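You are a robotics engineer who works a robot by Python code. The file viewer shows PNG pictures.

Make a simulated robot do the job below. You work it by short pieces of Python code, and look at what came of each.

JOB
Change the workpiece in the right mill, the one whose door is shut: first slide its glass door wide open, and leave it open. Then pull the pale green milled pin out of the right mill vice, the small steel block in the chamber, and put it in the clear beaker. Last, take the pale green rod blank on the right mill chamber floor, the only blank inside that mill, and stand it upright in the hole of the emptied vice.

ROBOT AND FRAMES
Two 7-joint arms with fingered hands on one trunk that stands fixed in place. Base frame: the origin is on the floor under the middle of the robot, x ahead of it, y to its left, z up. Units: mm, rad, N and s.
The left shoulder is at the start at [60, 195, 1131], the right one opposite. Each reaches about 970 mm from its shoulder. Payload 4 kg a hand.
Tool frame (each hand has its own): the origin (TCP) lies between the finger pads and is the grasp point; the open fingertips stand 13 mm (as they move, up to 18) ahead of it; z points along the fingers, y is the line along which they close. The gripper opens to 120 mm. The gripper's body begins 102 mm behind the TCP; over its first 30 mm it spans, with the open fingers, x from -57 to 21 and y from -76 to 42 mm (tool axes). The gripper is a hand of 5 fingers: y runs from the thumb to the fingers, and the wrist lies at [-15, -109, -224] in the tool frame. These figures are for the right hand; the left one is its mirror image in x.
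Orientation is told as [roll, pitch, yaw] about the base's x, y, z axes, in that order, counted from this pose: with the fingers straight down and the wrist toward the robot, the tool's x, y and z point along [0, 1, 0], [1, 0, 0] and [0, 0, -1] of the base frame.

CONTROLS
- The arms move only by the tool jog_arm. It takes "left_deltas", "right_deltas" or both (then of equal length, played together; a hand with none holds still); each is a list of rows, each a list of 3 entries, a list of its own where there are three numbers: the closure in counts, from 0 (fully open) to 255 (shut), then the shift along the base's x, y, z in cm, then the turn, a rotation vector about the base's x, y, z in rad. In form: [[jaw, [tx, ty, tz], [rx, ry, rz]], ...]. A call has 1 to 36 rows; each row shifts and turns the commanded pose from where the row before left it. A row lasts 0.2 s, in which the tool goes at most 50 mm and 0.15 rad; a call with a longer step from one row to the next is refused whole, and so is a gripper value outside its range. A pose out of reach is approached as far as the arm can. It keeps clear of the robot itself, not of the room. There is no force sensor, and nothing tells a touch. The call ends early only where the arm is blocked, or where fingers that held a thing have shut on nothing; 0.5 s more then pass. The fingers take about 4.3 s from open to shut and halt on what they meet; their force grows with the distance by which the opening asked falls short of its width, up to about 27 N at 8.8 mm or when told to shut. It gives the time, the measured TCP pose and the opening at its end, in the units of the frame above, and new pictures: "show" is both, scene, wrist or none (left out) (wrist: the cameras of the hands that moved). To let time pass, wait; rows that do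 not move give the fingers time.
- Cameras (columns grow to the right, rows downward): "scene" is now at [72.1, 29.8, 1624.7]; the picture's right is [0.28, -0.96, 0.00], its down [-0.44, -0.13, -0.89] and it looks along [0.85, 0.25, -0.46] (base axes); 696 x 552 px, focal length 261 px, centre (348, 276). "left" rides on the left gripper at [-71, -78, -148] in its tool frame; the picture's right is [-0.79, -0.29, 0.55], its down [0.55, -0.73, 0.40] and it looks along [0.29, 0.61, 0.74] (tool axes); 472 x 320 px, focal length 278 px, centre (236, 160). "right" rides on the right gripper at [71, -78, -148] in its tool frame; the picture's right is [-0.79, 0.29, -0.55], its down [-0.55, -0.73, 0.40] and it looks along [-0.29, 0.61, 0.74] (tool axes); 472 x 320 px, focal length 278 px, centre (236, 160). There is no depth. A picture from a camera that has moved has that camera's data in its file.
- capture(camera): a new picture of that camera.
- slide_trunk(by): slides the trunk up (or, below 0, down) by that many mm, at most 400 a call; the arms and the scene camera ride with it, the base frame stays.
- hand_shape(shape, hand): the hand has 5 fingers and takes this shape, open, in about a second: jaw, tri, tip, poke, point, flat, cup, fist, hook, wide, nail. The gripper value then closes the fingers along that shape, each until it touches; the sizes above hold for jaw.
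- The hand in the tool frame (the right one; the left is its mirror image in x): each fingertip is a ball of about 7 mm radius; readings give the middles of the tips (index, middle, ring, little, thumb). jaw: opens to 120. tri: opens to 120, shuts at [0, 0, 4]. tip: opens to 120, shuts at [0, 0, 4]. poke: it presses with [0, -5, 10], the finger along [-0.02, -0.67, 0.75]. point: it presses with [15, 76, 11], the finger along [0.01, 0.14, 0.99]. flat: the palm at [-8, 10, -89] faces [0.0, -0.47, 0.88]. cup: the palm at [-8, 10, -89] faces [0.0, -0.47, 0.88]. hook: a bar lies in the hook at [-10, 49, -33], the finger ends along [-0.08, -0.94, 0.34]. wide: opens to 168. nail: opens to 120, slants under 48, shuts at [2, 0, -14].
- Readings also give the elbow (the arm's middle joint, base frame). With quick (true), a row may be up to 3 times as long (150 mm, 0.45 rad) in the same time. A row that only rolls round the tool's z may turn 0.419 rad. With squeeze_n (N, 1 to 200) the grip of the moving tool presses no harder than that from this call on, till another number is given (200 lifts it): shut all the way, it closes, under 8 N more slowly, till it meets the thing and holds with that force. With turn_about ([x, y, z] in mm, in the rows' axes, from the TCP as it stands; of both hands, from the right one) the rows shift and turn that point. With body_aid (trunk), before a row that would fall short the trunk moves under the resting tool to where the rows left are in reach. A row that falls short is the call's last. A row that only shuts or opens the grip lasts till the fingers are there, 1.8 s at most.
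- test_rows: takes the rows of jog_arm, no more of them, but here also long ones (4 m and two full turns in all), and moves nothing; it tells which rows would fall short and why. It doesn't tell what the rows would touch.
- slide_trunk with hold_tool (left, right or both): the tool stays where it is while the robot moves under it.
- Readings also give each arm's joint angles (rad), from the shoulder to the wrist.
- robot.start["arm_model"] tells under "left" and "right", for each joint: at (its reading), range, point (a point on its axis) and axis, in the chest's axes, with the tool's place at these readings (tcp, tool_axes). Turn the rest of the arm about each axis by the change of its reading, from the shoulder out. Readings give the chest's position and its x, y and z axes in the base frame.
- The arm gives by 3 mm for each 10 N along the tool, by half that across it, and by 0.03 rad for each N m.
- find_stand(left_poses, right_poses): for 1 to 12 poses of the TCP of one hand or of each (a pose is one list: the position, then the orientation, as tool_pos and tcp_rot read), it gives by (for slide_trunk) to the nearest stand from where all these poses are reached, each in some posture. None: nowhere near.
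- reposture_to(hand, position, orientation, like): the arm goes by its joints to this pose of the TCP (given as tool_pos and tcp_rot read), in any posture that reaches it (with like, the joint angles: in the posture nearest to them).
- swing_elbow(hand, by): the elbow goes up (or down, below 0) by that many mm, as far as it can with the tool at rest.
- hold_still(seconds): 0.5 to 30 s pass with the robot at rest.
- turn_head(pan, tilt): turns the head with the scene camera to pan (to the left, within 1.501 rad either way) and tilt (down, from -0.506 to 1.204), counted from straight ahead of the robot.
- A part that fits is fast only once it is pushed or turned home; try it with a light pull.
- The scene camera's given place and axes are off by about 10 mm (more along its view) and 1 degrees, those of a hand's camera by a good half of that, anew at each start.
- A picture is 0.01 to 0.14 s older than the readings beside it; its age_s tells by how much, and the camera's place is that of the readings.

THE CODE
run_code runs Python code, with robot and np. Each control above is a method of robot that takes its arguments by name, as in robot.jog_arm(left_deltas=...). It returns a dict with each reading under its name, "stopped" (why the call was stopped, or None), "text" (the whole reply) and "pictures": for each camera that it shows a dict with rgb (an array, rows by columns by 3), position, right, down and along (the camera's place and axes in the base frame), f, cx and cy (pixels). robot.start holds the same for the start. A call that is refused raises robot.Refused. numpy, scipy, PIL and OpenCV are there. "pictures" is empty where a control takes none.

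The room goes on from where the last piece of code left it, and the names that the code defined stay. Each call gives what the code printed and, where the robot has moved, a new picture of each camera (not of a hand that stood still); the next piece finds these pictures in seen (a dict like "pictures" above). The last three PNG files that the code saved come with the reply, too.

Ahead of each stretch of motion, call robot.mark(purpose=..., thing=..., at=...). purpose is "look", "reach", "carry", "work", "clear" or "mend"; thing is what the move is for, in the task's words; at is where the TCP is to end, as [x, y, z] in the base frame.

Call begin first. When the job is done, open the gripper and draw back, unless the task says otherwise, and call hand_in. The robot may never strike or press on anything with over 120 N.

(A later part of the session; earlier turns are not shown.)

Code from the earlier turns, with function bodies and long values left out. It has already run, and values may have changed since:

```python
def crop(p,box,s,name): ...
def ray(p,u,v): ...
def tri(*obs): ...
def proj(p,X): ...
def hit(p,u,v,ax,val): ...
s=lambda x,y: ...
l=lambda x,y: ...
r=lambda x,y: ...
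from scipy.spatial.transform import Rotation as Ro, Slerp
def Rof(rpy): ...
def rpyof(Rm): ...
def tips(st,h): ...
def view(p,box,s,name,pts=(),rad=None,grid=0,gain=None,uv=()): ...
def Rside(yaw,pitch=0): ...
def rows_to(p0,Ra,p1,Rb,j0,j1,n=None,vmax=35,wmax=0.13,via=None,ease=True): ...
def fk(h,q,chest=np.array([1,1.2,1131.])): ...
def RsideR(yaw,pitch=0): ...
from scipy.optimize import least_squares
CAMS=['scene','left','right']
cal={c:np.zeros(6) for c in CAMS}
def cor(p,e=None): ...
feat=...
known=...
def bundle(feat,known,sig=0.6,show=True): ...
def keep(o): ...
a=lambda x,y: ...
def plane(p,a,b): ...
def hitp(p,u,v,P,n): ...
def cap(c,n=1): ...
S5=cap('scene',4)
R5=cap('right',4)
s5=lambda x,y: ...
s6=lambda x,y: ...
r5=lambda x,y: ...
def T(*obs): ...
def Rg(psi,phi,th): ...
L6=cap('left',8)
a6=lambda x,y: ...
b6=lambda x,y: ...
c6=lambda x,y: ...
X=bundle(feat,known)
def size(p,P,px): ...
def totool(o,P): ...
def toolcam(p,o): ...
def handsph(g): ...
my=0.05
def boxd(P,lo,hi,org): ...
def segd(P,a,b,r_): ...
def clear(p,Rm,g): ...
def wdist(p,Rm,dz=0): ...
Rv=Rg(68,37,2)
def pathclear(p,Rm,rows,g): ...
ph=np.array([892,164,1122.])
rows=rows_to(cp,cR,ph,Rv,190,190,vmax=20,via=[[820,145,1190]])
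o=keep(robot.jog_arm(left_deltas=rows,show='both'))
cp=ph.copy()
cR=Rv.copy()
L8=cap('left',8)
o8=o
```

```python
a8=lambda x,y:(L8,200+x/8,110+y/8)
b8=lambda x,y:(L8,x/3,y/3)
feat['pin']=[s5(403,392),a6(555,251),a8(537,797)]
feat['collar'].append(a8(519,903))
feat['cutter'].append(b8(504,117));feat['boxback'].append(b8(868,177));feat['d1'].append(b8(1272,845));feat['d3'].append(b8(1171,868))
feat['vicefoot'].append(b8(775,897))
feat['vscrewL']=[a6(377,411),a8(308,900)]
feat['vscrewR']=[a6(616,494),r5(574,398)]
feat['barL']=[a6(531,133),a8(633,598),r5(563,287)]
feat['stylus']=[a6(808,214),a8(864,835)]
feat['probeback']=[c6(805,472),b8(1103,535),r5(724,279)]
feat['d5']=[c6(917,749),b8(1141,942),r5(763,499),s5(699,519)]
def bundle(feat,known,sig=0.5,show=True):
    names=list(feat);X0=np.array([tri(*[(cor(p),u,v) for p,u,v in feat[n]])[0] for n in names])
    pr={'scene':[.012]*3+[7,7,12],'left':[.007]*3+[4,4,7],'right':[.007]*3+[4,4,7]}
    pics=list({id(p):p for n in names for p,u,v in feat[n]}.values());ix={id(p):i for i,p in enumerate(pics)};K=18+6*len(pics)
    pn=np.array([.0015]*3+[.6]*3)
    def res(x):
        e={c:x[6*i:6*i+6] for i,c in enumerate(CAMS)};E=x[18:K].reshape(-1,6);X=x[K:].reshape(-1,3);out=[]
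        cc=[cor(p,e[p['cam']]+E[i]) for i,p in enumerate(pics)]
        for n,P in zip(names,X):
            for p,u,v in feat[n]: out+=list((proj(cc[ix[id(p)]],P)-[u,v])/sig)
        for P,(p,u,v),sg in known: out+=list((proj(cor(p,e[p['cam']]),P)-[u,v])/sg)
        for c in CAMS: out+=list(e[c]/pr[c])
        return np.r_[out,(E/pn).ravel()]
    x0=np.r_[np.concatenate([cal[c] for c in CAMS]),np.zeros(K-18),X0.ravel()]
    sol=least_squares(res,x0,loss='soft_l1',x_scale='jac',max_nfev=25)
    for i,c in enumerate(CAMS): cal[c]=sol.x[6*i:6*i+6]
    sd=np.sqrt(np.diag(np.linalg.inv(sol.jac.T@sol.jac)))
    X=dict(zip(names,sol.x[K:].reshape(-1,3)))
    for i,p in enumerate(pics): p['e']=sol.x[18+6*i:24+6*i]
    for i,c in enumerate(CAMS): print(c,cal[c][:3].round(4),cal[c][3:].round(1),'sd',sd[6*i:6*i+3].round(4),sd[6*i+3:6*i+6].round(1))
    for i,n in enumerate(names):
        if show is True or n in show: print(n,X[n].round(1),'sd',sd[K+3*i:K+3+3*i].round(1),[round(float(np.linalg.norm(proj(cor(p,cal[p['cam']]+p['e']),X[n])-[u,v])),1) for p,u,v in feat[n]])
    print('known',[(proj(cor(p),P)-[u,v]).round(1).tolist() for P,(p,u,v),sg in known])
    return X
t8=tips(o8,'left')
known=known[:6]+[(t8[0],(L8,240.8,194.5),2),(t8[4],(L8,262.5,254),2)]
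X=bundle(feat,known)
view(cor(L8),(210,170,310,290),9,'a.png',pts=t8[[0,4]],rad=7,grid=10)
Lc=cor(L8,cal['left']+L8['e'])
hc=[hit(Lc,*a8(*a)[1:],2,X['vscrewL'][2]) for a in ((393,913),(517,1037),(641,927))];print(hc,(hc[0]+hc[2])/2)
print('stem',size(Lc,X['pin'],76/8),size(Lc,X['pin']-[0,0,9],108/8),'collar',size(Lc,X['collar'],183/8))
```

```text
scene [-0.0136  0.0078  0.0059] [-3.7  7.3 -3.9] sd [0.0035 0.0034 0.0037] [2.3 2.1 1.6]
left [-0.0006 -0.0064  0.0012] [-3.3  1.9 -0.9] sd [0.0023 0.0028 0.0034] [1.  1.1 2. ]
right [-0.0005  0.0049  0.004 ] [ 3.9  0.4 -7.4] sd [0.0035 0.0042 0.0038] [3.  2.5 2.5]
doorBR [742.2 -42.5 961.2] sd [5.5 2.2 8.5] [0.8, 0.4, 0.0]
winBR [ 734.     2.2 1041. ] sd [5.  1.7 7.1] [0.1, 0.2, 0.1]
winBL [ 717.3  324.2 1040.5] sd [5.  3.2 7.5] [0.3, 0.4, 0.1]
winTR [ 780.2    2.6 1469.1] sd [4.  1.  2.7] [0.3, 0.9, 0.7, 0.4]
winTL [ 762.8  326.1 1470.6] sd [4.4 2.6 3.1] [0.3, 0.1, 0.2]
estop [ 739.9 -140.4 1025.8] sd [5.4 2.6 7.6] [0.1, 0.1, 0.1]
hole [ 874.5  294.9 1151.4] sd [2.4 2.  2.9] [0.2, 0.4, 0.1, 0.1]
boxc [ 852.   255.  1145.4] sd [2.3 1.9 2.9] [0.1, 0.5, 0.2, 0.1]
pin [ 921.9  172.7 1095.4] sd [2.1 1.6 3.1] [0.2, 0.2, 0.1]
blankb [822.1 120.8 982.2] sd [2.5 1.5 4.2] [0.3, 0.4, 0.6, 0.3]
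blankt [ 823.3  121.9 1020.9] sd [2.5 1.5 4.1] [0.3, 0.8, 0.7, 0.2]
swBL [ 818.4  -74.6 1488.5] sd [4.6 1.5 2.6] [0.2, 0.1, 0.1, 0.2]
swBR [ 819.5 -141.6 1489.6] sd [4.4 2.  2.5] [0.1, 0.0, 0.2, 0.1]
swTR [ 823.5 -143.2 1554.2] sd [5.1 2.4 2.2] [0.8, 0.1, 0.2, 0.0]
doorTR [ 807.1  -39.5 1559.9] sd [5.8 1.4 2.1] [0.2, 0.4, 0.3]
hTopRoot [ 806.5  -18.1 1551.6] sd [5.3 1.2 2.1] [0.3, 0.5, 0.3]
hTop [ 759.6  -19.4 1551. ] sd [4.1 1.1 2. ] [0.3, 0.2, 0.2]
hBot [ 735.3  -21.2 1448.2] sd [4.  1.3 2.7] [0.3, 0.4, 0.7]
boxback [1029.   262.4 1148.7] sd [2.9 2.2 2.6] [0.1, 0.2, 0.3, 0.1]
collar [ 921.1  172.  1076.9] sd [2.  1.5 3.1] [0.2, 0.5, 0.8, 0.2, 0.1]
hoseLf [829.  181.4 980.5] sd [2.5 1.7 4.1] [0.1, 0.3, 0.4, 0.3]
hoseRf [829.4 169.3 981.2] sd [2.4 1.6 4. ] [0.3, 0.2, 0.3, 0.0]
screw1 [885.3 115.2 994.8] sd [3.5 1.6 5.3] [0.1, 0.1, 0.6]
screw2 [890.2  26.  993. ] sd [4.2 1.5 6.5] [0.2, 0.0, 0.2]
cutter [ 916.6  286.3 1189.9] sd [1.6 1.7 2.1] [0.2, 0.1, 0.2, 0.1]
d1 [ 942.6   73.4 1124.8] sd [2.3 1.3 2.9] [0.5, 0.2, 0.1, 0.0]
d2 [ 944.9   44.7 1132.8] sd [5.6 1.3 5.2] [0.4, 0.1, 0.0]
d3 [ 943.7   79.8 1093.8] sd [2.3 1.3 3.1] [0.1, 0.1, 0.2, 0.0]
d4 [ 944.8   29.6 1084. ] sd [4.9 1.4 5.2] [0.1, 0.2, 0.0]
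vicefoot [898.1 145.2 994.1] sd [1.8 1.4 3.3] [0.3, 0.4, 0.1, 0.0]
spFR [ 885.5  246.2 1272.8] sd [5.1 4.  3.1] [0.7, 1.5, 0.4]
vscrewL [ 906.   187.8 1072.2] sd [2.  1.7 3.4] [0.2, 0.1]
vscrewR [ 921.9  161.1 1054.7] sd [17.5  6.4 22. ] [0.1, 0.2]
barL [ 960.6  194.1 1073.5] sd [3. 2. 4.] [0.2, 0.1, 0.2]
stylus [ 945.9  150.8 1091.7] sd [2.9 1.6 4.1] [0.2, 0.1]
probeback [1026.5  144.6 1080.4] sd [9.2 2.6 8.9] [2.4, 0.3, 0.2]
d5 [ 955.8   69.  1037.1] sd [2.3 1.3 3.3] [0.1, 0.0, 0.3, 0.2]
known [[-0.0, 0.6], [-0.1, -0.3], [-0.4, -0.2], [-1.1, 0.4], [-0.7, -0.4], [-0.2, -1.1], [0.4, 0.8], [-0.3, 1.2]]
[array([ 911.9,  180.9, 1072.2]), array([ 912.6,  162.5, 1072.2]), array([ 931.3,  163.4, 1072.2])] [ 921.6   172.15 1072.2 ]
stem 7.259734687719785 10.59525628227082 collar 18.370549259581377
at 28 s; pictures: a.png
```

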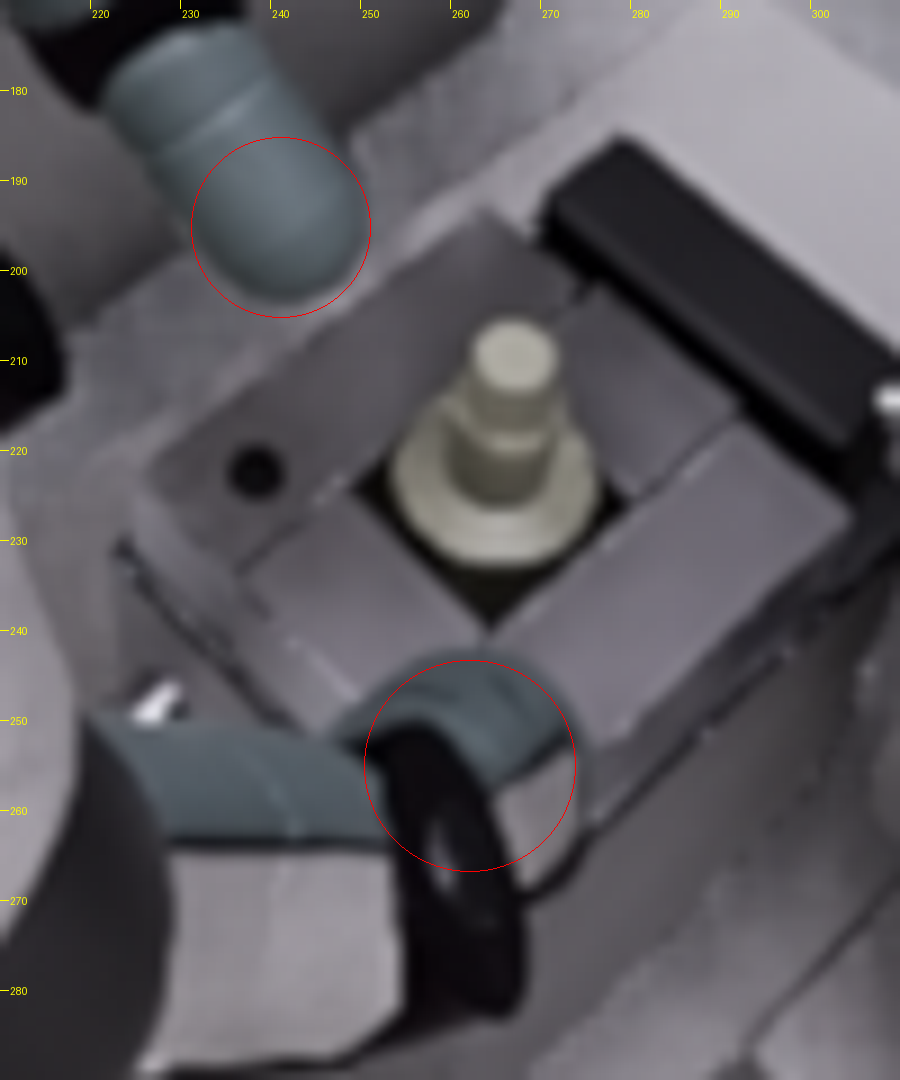

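```python
def pinch(o):
    t=tips(o,'left');return (t[0]+t[4])/2
tgt=np.array([921.6,172.3,1085.5])
pg=tgt-Rv@[0.4,-0.3,4]-[-0.4,-0.6,1.2]
rows=rows_to(cp,cR,pg,Rv,190,205,vmax=12,via=[pg+[-2,0,25]])
print(pg,len(rows),pathclear(cp,cR,rows,30))
o=keep(robot.jog_arm(left_deltas=rows,show='both'));cp=pg.copy()
L9=cap('left',8);o9=o;print('pinch',pinch(o))
view(cor(L9),(200,170,310,280),9,'a.png',pts=[X['pin'],X['collar'],X['vscrewL'],X['barL'],X['stylus'],pinch(o)]+hc,grid=10)
```

```text
[ 920.13162235  173.8489323  1087.74364523] 6 {'box': 14, 'vice': 6}
{'t': 29.4, 'stopped': None, 'left_tool_pos': [918.7, 171.3, 1088.7], 'left_tcp_rot': [-0.643, -0.038, 1.183], 'left_finger_gap': 25.2, 'left_fingertips': [[0.6, 19.6, 5.1], [7.5, -6.4, -56.2], [23.5, -9.9, -64.8], [37.1, -10.8, -72.9], [-0.4, -19.4, 2.7]], 'left_joint angles': [0.105, 1.133, 0.679, 0.948, -1.864, 1.077, 2.25], 'left_elbow': [392.5, 246.3, 1243.7], 'chest position': [2.3, 1.1, 1129.7]}
pinch [ 920.87419585  170.6503728  1085.52496348]
at 29 s; pictures: scene, left, a.png
```

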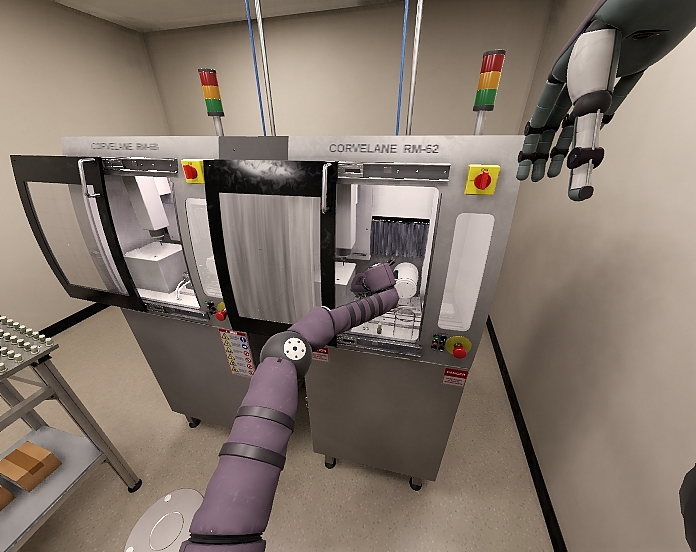

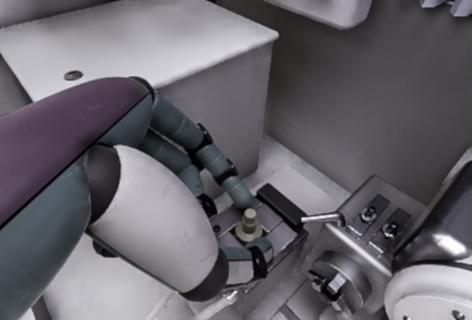

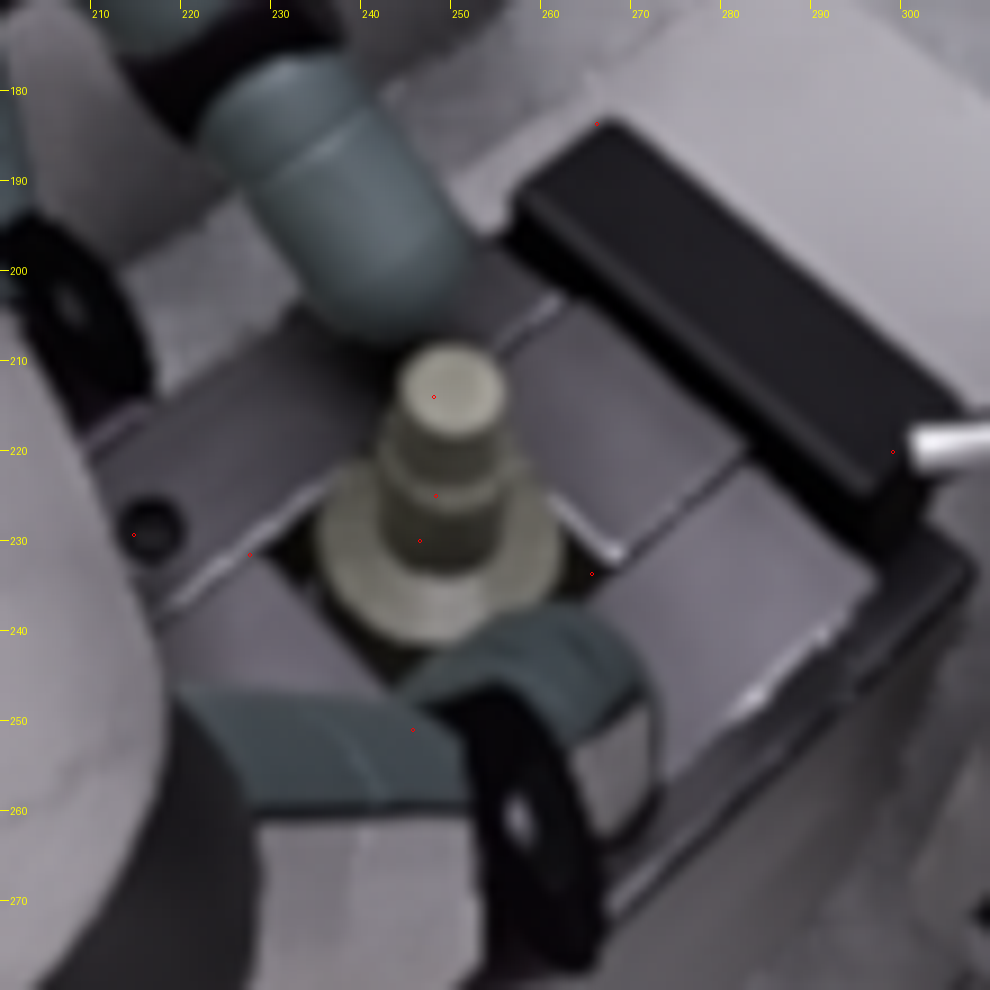

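```python
a9=lambda x,y:(L9,200+x/9,170+y/9)
feat['pin'].append(a9(452,388));feat['collar'].append(a9(440,534));feat['vscrewL'].append(a9(151,531));feat['barL'].append(a9(612,113));feat['stylus'].append(a9(912,447))
feat['hole'].append((L9,72.5,75.5));feat['boxback'].append((L9,279.5,35))
feat.pop('vscrewR');feat['probeback']=feat['probeback'][1:]+[(L9,373.5,174.5)]
t9=tips(o9,'left');known+=[(t9[0],(L9,243.3,199.5),2),(t9[4],(L9,262,249),2)]
X=bundle(feat,known,show=['pin','collar','vscrewL','blankt','blankb','hole','boxback','probeback'])
Lc=cor(L9)
pt=hit(Lc,*a9(452,388)[1:],2,X['pin'][2]);pcx=hit(Lc,*a9(440,534)[1:],2,X['collar'][2])
vi=hit(Lc,243.3,199.5,2,t9[0][2]);vt=hit(Lc,262,249,2,t9[4][2])
print(pt,pcx,'tips',t9[[0,4]].round(1),'vis',vi,vt,(vi+vt)/2)
hv=np.array([np.cos(np.radians(68)),np.sin(np.radians(68)),0]);ev=np.array([-hv[1],hv[0],0])
d=(pt+pcx)/2-pinch(o9);print(d,d@hv,d@ev);d=(pt+pcx)/2-(vi+vt)/2;print(d,d@hv,d@ev)
```

```text
scene [-0.0147  0.008   0.0064] [-3.9  7.1 -4.1] sd [0.0035 0.0034 0.0037] [2.3 2.1 1.6]
left [ 0.0001 -0.0046  0.002 ] [-4.5  2.7 -0.8] sd [0.0022 0.0025 0.0034] [1.  0.9 2. ]
right [-0.0009  0.0051  0.0047] [ 3.3  1.1 -7.5] sd [0.0035 0.0041 0.0038] [3.  2.6 2.5]
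hole [ 875.   295.3 1150.3] sd [1.2 1.4 2. ] [0.2, 0.4, 0.0, 0.1, 0.0]
pin [ 921.9  172.7 1094.5] sd [1.7 1.4 2.8] [0.2, 0.2, 0.2, 0.1]
blankb [821.7 120.7 981.5] sd [2.4 1.4 4.1] [0.3, 0.4, 0.6, 0.3]
blankt [ 822.9  121.8 1020.3] sd [2.4 1.4 4. ] [0.3, 0.8, 0.7, 0.2]
boxback [1028.9  262.3 1147.9] sd [2.4 1.9 2.3] [0.1, 0.2, 0.4, 0.4, 0.4]
collar [ 921.4  172.  1075.5] sd [1.6 1.3 2.7] [0.2, 0.5, 0.9, 0.2, 0.1, 0.1]
vscrewL [ 905.9  187.6 1071.4] sd [1.5 1.5 2.9] [0.2, 0.1, 0.1]
probeback [1020.1  143.2 1086.6] sd [19.5  4.5 19.1] [0.3, 0.5, 0.3]
known [[-0.0, 0.5], [-0.1, -0.3], [-0.2, -0.2], [-1.1, 0.2], [-0.8, -0.5], [-0.3, -1.2], [1.6, -0.2], [1.2, -0.1], [-2.3, 0.7], [-2.2, 2.6]]
[ 922.5  172.8 1094.5] [ 922.   171.9 1075.5] tips [[ 928.6  188.6 1085. ]
 [ 913.2  152.7 1086. ]] vis [ 930.2  188.1 1085. ] [ 915.3  153.  1086. ] [ 922.75  170.55 1085.5 ]
[ 1.37580415  1.6996272  -0.52496348] 2.0912522086111123 -0.6389318383036402
[-0.5  1.8 -0.5] 1.481627641512272 1.1378837954320395
at 29 s; pictures: none, as the robot has not moved
```

```python
dp=np.array([0.1,1.8,0.])
o=keep(robot.jog_arm(left_deltas=[[212,(dp/10).tolist(),[0,0,0]],[255,[0,0,0],[0,0,0]]],squeeze_n=10,show='wrist'));cp=cp+dp
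L10=cap('left',8);o10=o;print('pinch',pinch(o))
view(L10,(200,170,310,280),9,'a.png',grid=10,gain=0.8)
```

```text
{'t': 31.3, 'stopped': None, 'left_tool_pos': [919.5, 174.6, 1089.5], 'left_tcp_rot': [-0.643, -0.038, 1.183], 'left_finger_gap': 6.4, 'left_fingertips': [[0.7, 7.8, 3.3], [8.1, -7.5, -63.2], [24.4, -9.5, -71.7], [36.6, -10.3, -77.9], [-0.5, -10.9, 1.7]], 'left_joint angles': [0.106, 1.131, 0.679, 0.948, -1.864, 1.075, 2.248], 'left_elbow': [393.4, 246.9, 1243.3], 'chest position': [2.2, 1.1, 1129.7]}
pinch [ 920.25749792  172.702025   1087.38189051]
at 31 s; pictures: scene, left, a.png
```

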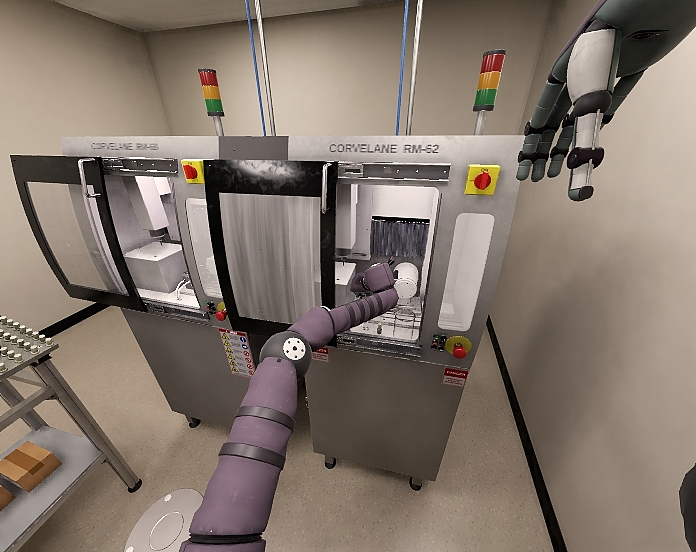

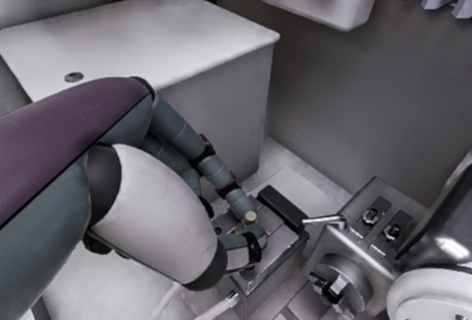

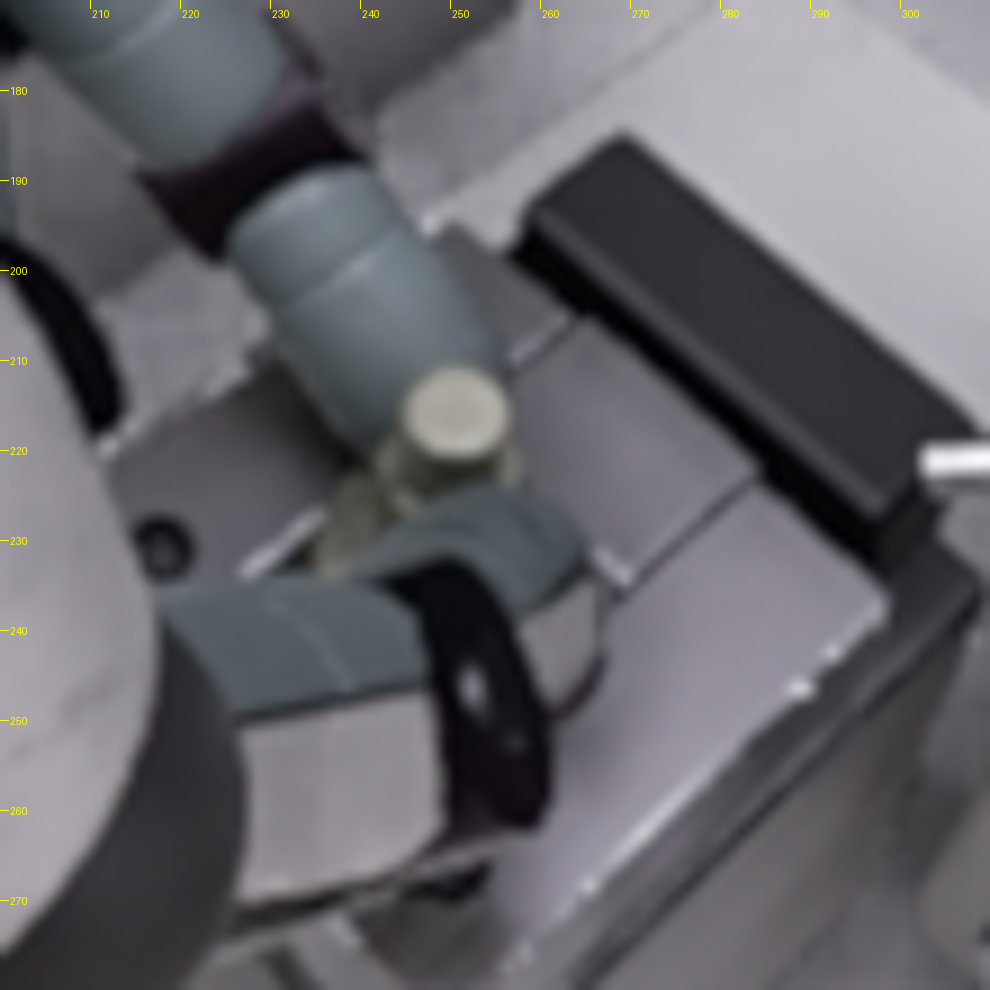

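```python
p_pin=cp.copy()
rows=[[255,[0,0,z/10],[0,0,0]] for z in (3,5,6,7,8,8,6)]
print(robot.test_rows(left_deltas=rows)['text'].split('\n')[0])
robot.mark(purpose='work',thing='pale green milled pin',at=(cp+[0,0,43]).round().tolist())
o=keep(robot.jog_arm(left_deltas=rows,show='wrist'));cp=cp+[0,0,43]
L11=cap('left',8);o11=o;print('pinch',pinch(o))
view(L11,(190,180,310,300),8,'a.png',grid=10,gain=0.8)
R11=cap('right',4);view(R11,(20,0,220,170),5,'b.png',grid=10)
```

```text
every row is in reach
{'t': 33.2, 'stopped': None, 'left_tool_pos': [920.0, 174.0, 1131.3], 'left_tcp_rot': [-0.647, -0.036, 1.18], 'left_finger_gap': 6.0, 'left_fingertips': [[0.7, 7.8, 3.3], [7.9, -5.3, -70.3], [24.2, -6.7, -78.6], [37.8, -7.8, -83.8], [-0.5, -10.9, 1.7]], 'left_joint angles': [0.056, 1.114, 0.688, 0.855, -1.799, 1.108, 2.147], 'left_elbow': [389.8, 236.7, 1252.0], 'chest position': [2.2, 1.0, 1129.7]}
pinch [ 920.75772086  172.09252193 1129.19052459]
at 33 s; pictures: scene, left, a.png, b.png
```

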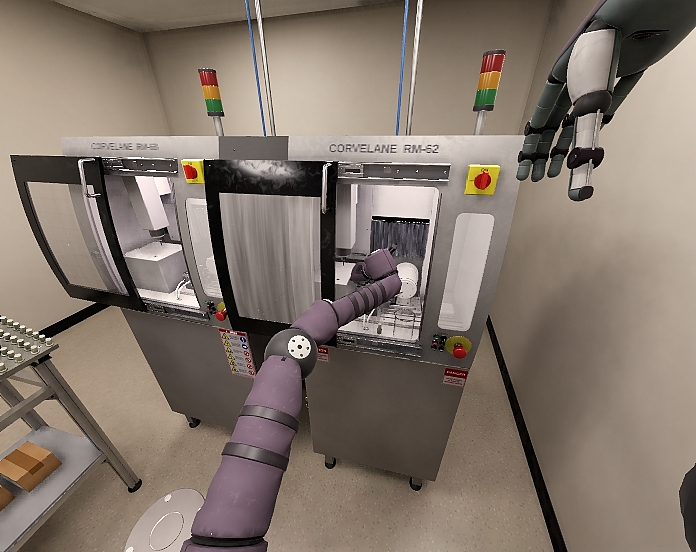

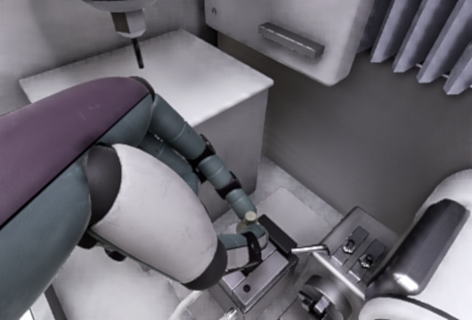

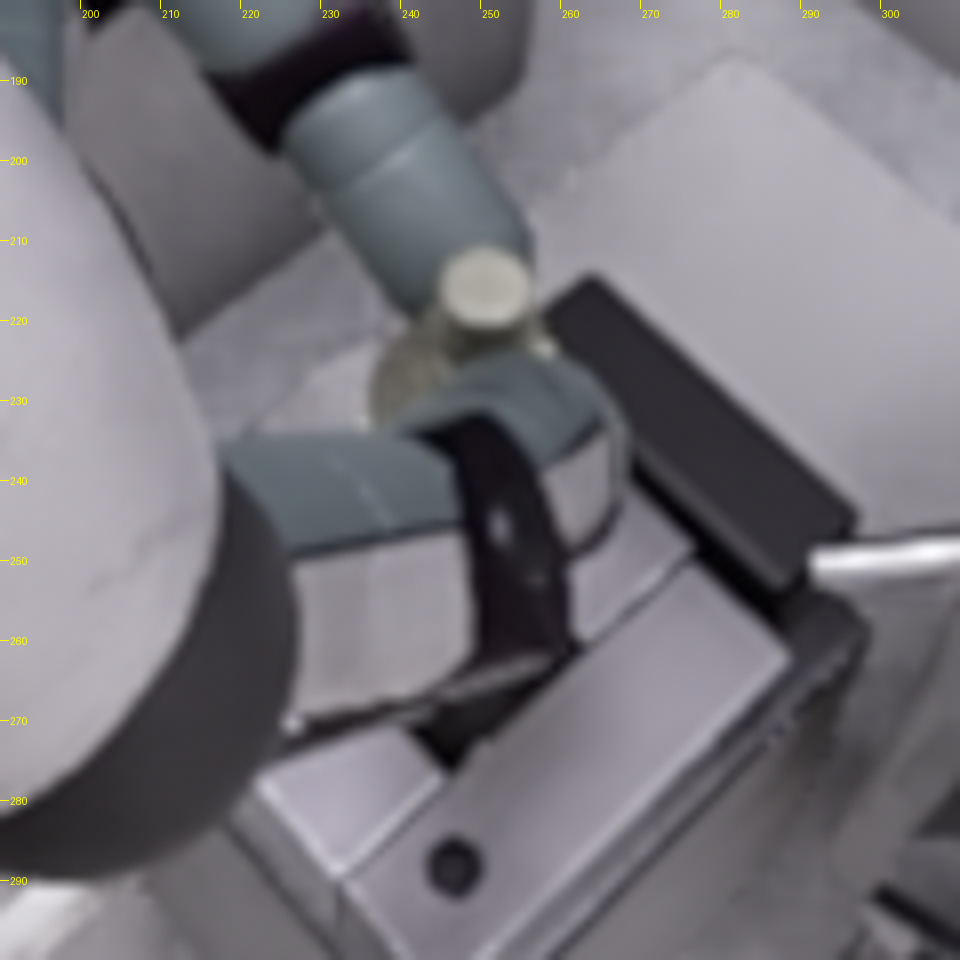

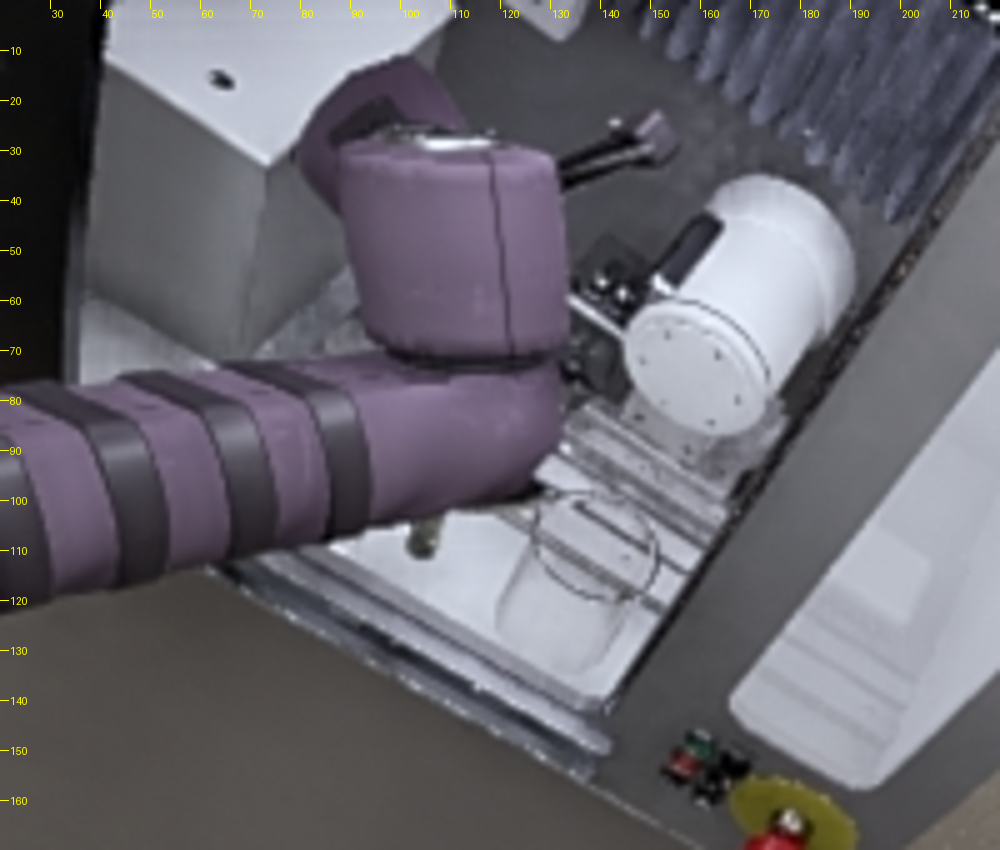

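```python
Lc=cor(L6)
def circ(P):
    A=np.c_[2*P[:,:2],np.ones(len(P))];c=np.linalg.lstsq(A,(P[:,:2]**2).sum(1),rcond=None)[0];return c[:2].round(1),round(np.sqrt(c[2]+c[0]**2+c[1]**2),1)
for z in (1062,1070,1078):
    print(z,circ(np.array([hit(Lc,*b6(*a)[1:],2,z) for a in ((720,236),(850,262),(950,338),(1016,480),(960,610),(850,638),(700,595),(600,495),(562,390))])),
      circ(np.array([hit(cor(R5),*r5(*a)[1:],2,z) for a in ((700,590),(755,610),(785,665),(770,703),(725,717),(670,692),(640,650))])),
      circ(np.array([hit(cor(S5),*s5(*a)[1:],2,z) for a in ((655,655),(690,700),(760,722),(840,710),(872,670),(840,625),(770,603),(700,610))])))
_old=clear
BK=np.array([830,38.])
def clear(p,Rm,g,pin=False):
    w=_old(p,Rm,g);w.pop('beaker',None)
    H=handsph(g)
    if pin: H=np.r_[H,[[17,0,25,10]]]
    P=np.array(p)+H[:,:3]@Rm.T
    d=(np.hypot(np.abs(np.hypot(P[:,0]-BK[0],P[:,1]-BK[1])-34.5),np.maximum(P[:,2]-1071,0))-1.5-H[:,3]).min()
    if d<30: w['beaker']=round(float(d))
    return w
out=[]
for psi in (-10,5,20,35):
  for phi in (0,12,25):
    for th in (0,10,20):
      Rm=Rg(psi,phi,th);best=None
      for z in range(1040,1090,6):
        for dx,dy in ((0,0),(8,0),(0,8),(0,-8),(8,-8),(-8,0),(8,8)):
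            p=np.array([BK[0]+dx,BK[1]+dy,z]);w=clear(p,Rm,20,True)
            if w.get('beaker',30)>=7 and w.get('jamb',30)>=6: best=(round((p+Rm@[19,0,28])[2]),psi,phi,th,p.tolist(),w,round(np.degrees(Ro.from_matrix(Rm@Rv.T).magnitude())));break
        if best:break
      if best: out.append(best)
for b in sorted(out,key=lambda b:b[0]):print(b)
```

```text
1062 (array([833.4,  36.1]), np.float64(36.0)) (array([833.2,  37.8]), np.float64(34.4)) (array([839.8,  38.6]), np.float64(33.2))
1070 (array([829.1,  36.8]), np.float64(35.1)) (array([827.2,  37. ]), np.float64(34.0)) (array([828.7,  38.5]), np.float64(32.7))
1078 (array([824.9,  37.5]), np.float64(34.2)) (array([821.1,  36.2]), np.float64(33.6)) (array([817.6,  38.4]), np.float64(32.3))
(1049, -10, 25, 0, [830.0, 38.0, 1082.0], {'beaker': 8}, 79)
(1049, -10, 25, 10, [830.0, 38.0, 1082.0], {'beaker': 9}, 78)
(1049, 5, 25, 0, [830.0, 38.0, 1082.0], {'jamb': 13, 'beaker': 8}, 64)
(1049, 5, 25, 10, [830.0, 38.0, 1082.0], {'jamb': 13, 'beaker': 9}, 63)
(1051, -10, 12, 10, [830.0, 38.0, 1082.0], {'jamb': 6, 'beaker': 9}, 79)
(1051, -10, 25, 20, [830.0, 38.0, 1082.0], {'beaker': 7}, 78)
(1051, 5, 25, 20, [830.0, 38.0, 1082.0], {'jamb': 24, 'beaker': 7}, 64)
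(1053, -10, 12, 20, [830.0, 38.0, 1082.0], {'jamb': 25, 'beaker': 7}, 78)
(1053, 5, 12, 20, [830.0, 38.0, 1082.0], {'jamb': 7, 'beaker': 7}, 65)
(1056, -10, 0, 20, [830.0, 30.0, 1082.0], {'jamb': 17, 'beaker': 7}, 80)
at 33 s; pictures: none, as the robot has not moved
```

```python
BK=np.array([828,37.])
Rb=Rg(24,37,2)
pb=np.array([826,38,1079.])
rows=rows_to(cp,cR,pb+[0,0,42],Rb,255,255,vmax=22,via=[[880,120,1140],pb+[3,5,62]])+[[255,[0,0,z/10],[0,0,0]] for z in (-12,-13,-11,-6)]
print(len(rows),pathclear(cp,cR,rows,8),clear(pb,Rb,20,True))
tt=robot.test_rows(left_deltas=rows)['text'].split('\n')[0];print(tt)
if tt.startswith('every') and min(pathclear(cp,cR,rows,8).values())>=6:
    robot.mark(purpose='carry',thing='pale green milled pin',at=pb.tolist())
    o=keep(robot.jog_arm(left_deltas=rows,show='both'));cp=pb.copy();cR=Rb.copy()
    L12=cap('left',8);o12=o;print('pinch',pinch(o))
    view(cor(L12),(0,0,472,320),3,'a.png',grid=20,gain=0.8,pts=X.values())
    S12=cap('scene',4);view(S12,(335,225,465,355),7,'b.png',grid=10)
```

```text
16 {'box': 24, 'jamb': 14, 'beaker': 11} {'jamb': 18, 'beaker': 7}
every row is in reach
{'t': 37.0, 'stopped': None, 'left_tool_pos': [825.2, 37.0, 1081.7], 'left_tcp_rot': [-0.647, -0.034, 0.416], 'left_finger_gap': 6.0, 'left_fingertips': [[0.7, 7.8, 3.3], [7.9, -5.3, -70.3], [24.2, -6.7, -78.6], [37.8, -7.8, -83.8], [-0.5, -10.9, 1.7]], 'left_joint angles': [0.36, 0.967, 0.892, 1.492, -1.862, 0.653, 1.911], 'left_elbow': [353.6, 329.3, 1275.9], 'chest position': [2.2, -0.8, 1129.9]}
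pinch [ 824.42365205   35.0967521  1079.59347886]
at 37 s; pictures: scene, left, a.png, b.png
```

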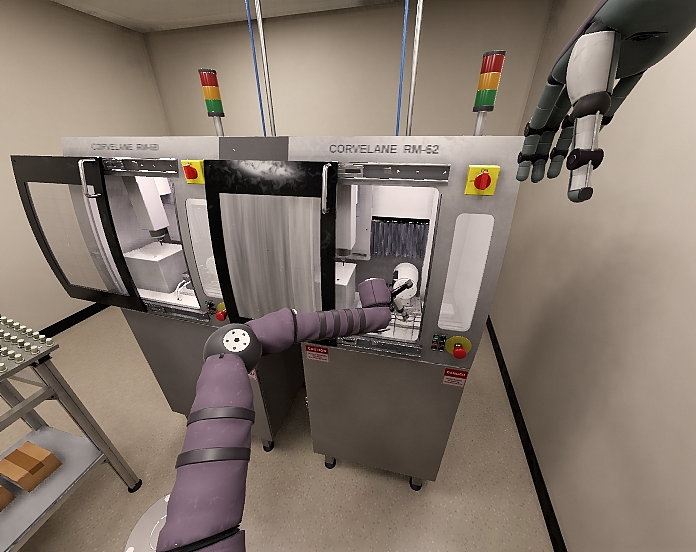

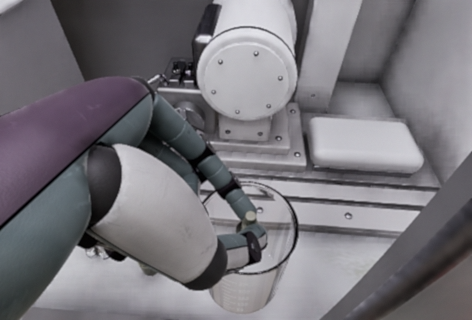

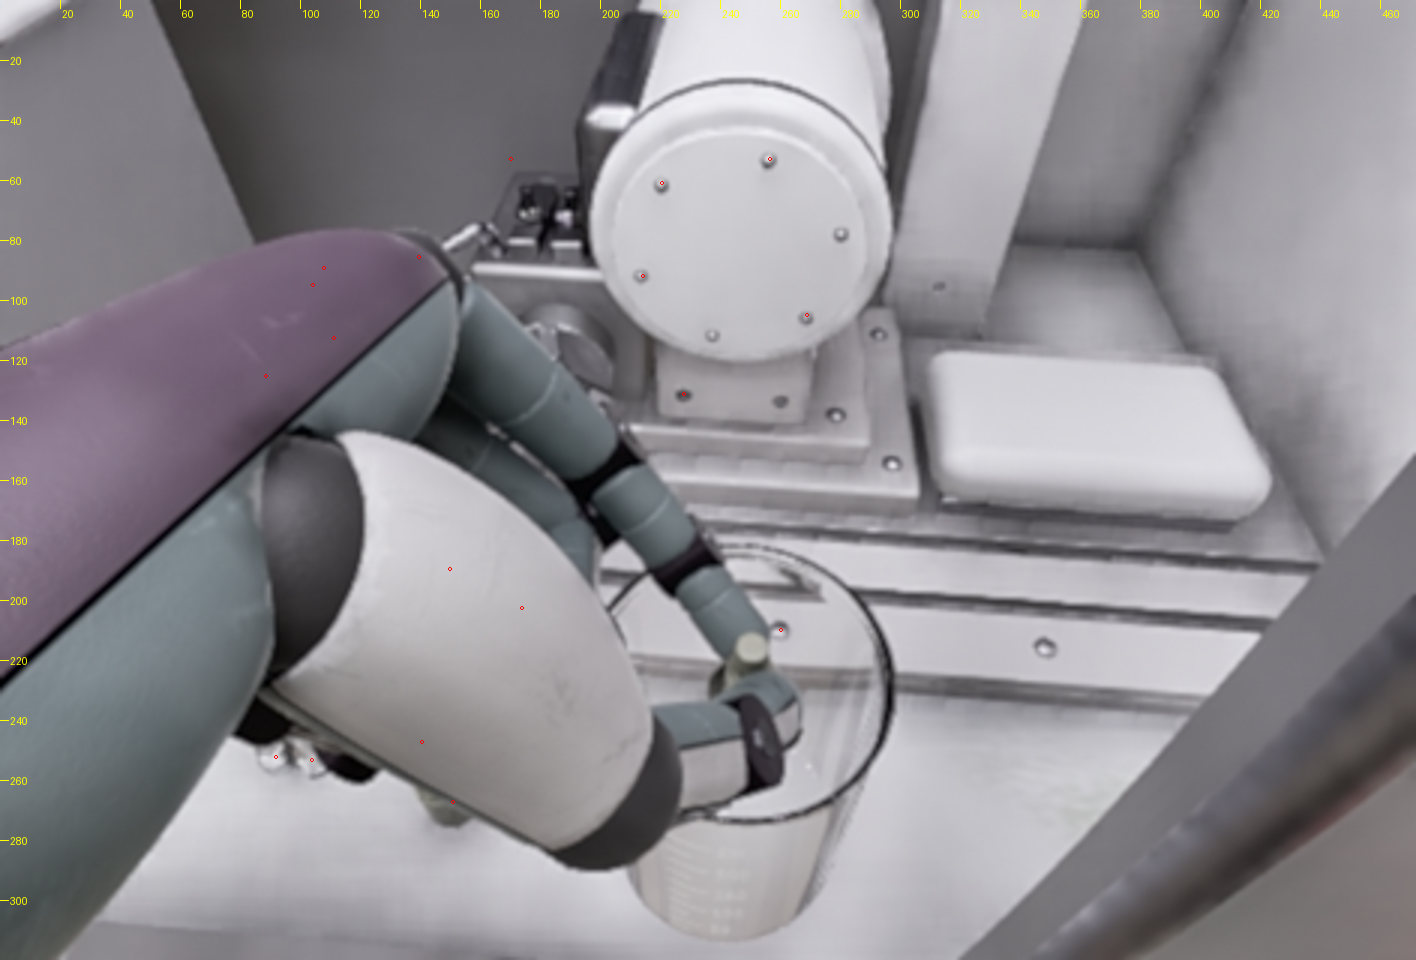

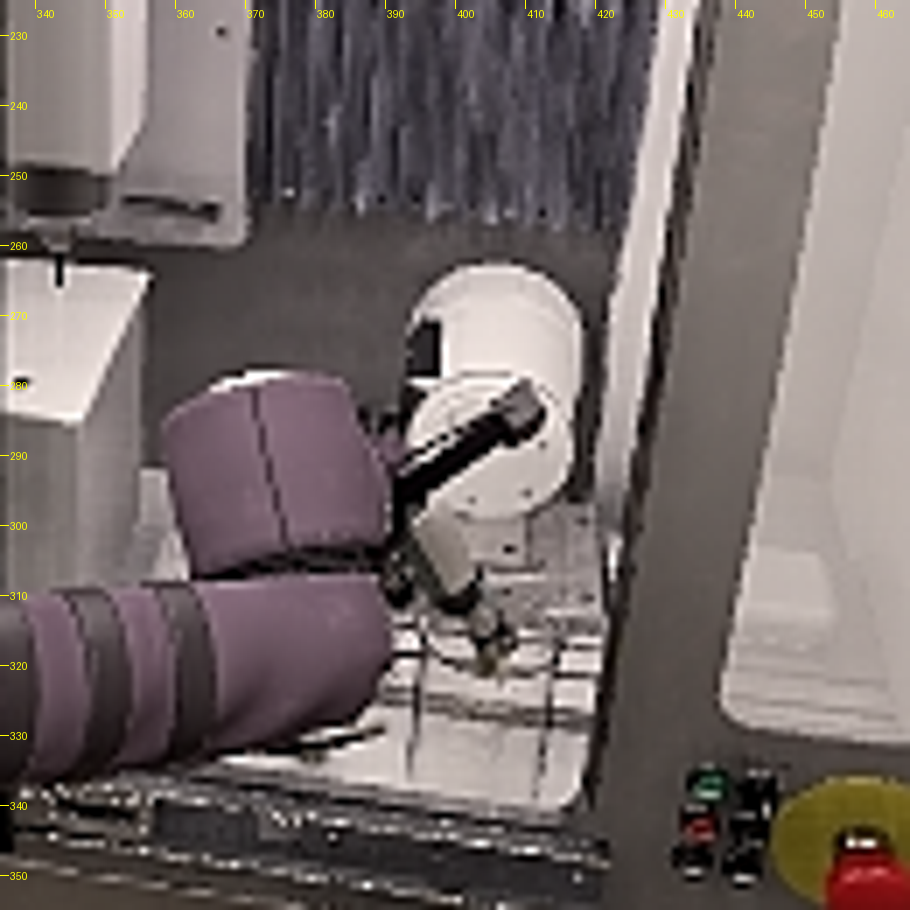

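```python
ph2=np.array([796,116,1050.])
rows=rows_to(cp,cR,ph2,Rv,190,190,vmax=20,via=[cp+[0,10,40],[800,125,1125]])
print(len(rows),pathclear(cp,cR,rows,30))
tt=robot.test_rows(left_deltas=rows)['text'].split('\n')[0];print(tt)
if tt.startswith('every') and min(pathclear(cp,cR,rows,30).values())>=6:
    robot.mark(purpose='clear',thing='pale green milled pin',at=cp.tolist())
    o=keep(robot.jog_arm(left_deltas=[[195,[0,0,0],[0,0,0]]],show='wrist'))
    view(o['pictures']['left'],(170,160,330,320),5,'b.png',grid=10)
    robot.mark(purpose='reach',thing='pale green rod blank',at=[821,122,1015])
    o=keep(robot.jog_arm(left_deltas=rows,show='both'));cp=ph2.copy();cR=Rv.copy()
    L13=cap('left',8);o13=o;print('pinch',pinch(o))
    view(cor(L13),(0,0,472,320),3,'c.png',grid=20,pts=X.values())
    view(L13,(210,170,320,280),9,'a.png',grid=10)
```

```text
9 {'jamb': 16, 'beaker': 6}
every row is in reach
{'t': 38.3, 'stopped': None, 'left_tool_pos': [825.4, 37.1, 1081.7], 'left_tcp_rot': [-0.647, -0.034, 0.416], 'left_finger_gap': 28.7, 'left_fingertips': [[-0.2, 20.9, 5.0], [7.8, -8.0, -57.1], [23.7, -10.6, -65.9], [37.2, -9.8, -74.5], [0.4, -23.1, 3.3]], 'left_joint angles': [0.36, 0.967, 0.892, 1.492, -1.862, 0.654, 1.911], 'left_elbow': [353.6, 329.3, 1275.9], 'chest position': [2.3, -0.7, 1129.8]}
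{'t': 40.6, 'stopped': None, 'left_tool_pos': [795.7, 112.9, 1050.1], 'left_tcp_rot': [-0.648, -0.033, 1.186], 'left_finger_gap': 28.6, 'left_fingertips': [[0.8, 20.9, 5.0], [9.0, -7.3, -56.8], [23.7, -10.6, -65.9], [37.2, -9.8, -74.5], [1.0, -24.3, 4.1]], 'left_joint angles': [0.269, 0.918, 0.759, 1.665, -2.016, 1.251, 2.723], 'left_elbow': [353.6, 311.2, 1292.2], 'chest position': [2.2, -0.9, 1130.0]}
pinch [ 796.99430435  110.69117688 1045.87526608]
at 41 s; pictures: scene, left, b.png, c.png, a.png
```

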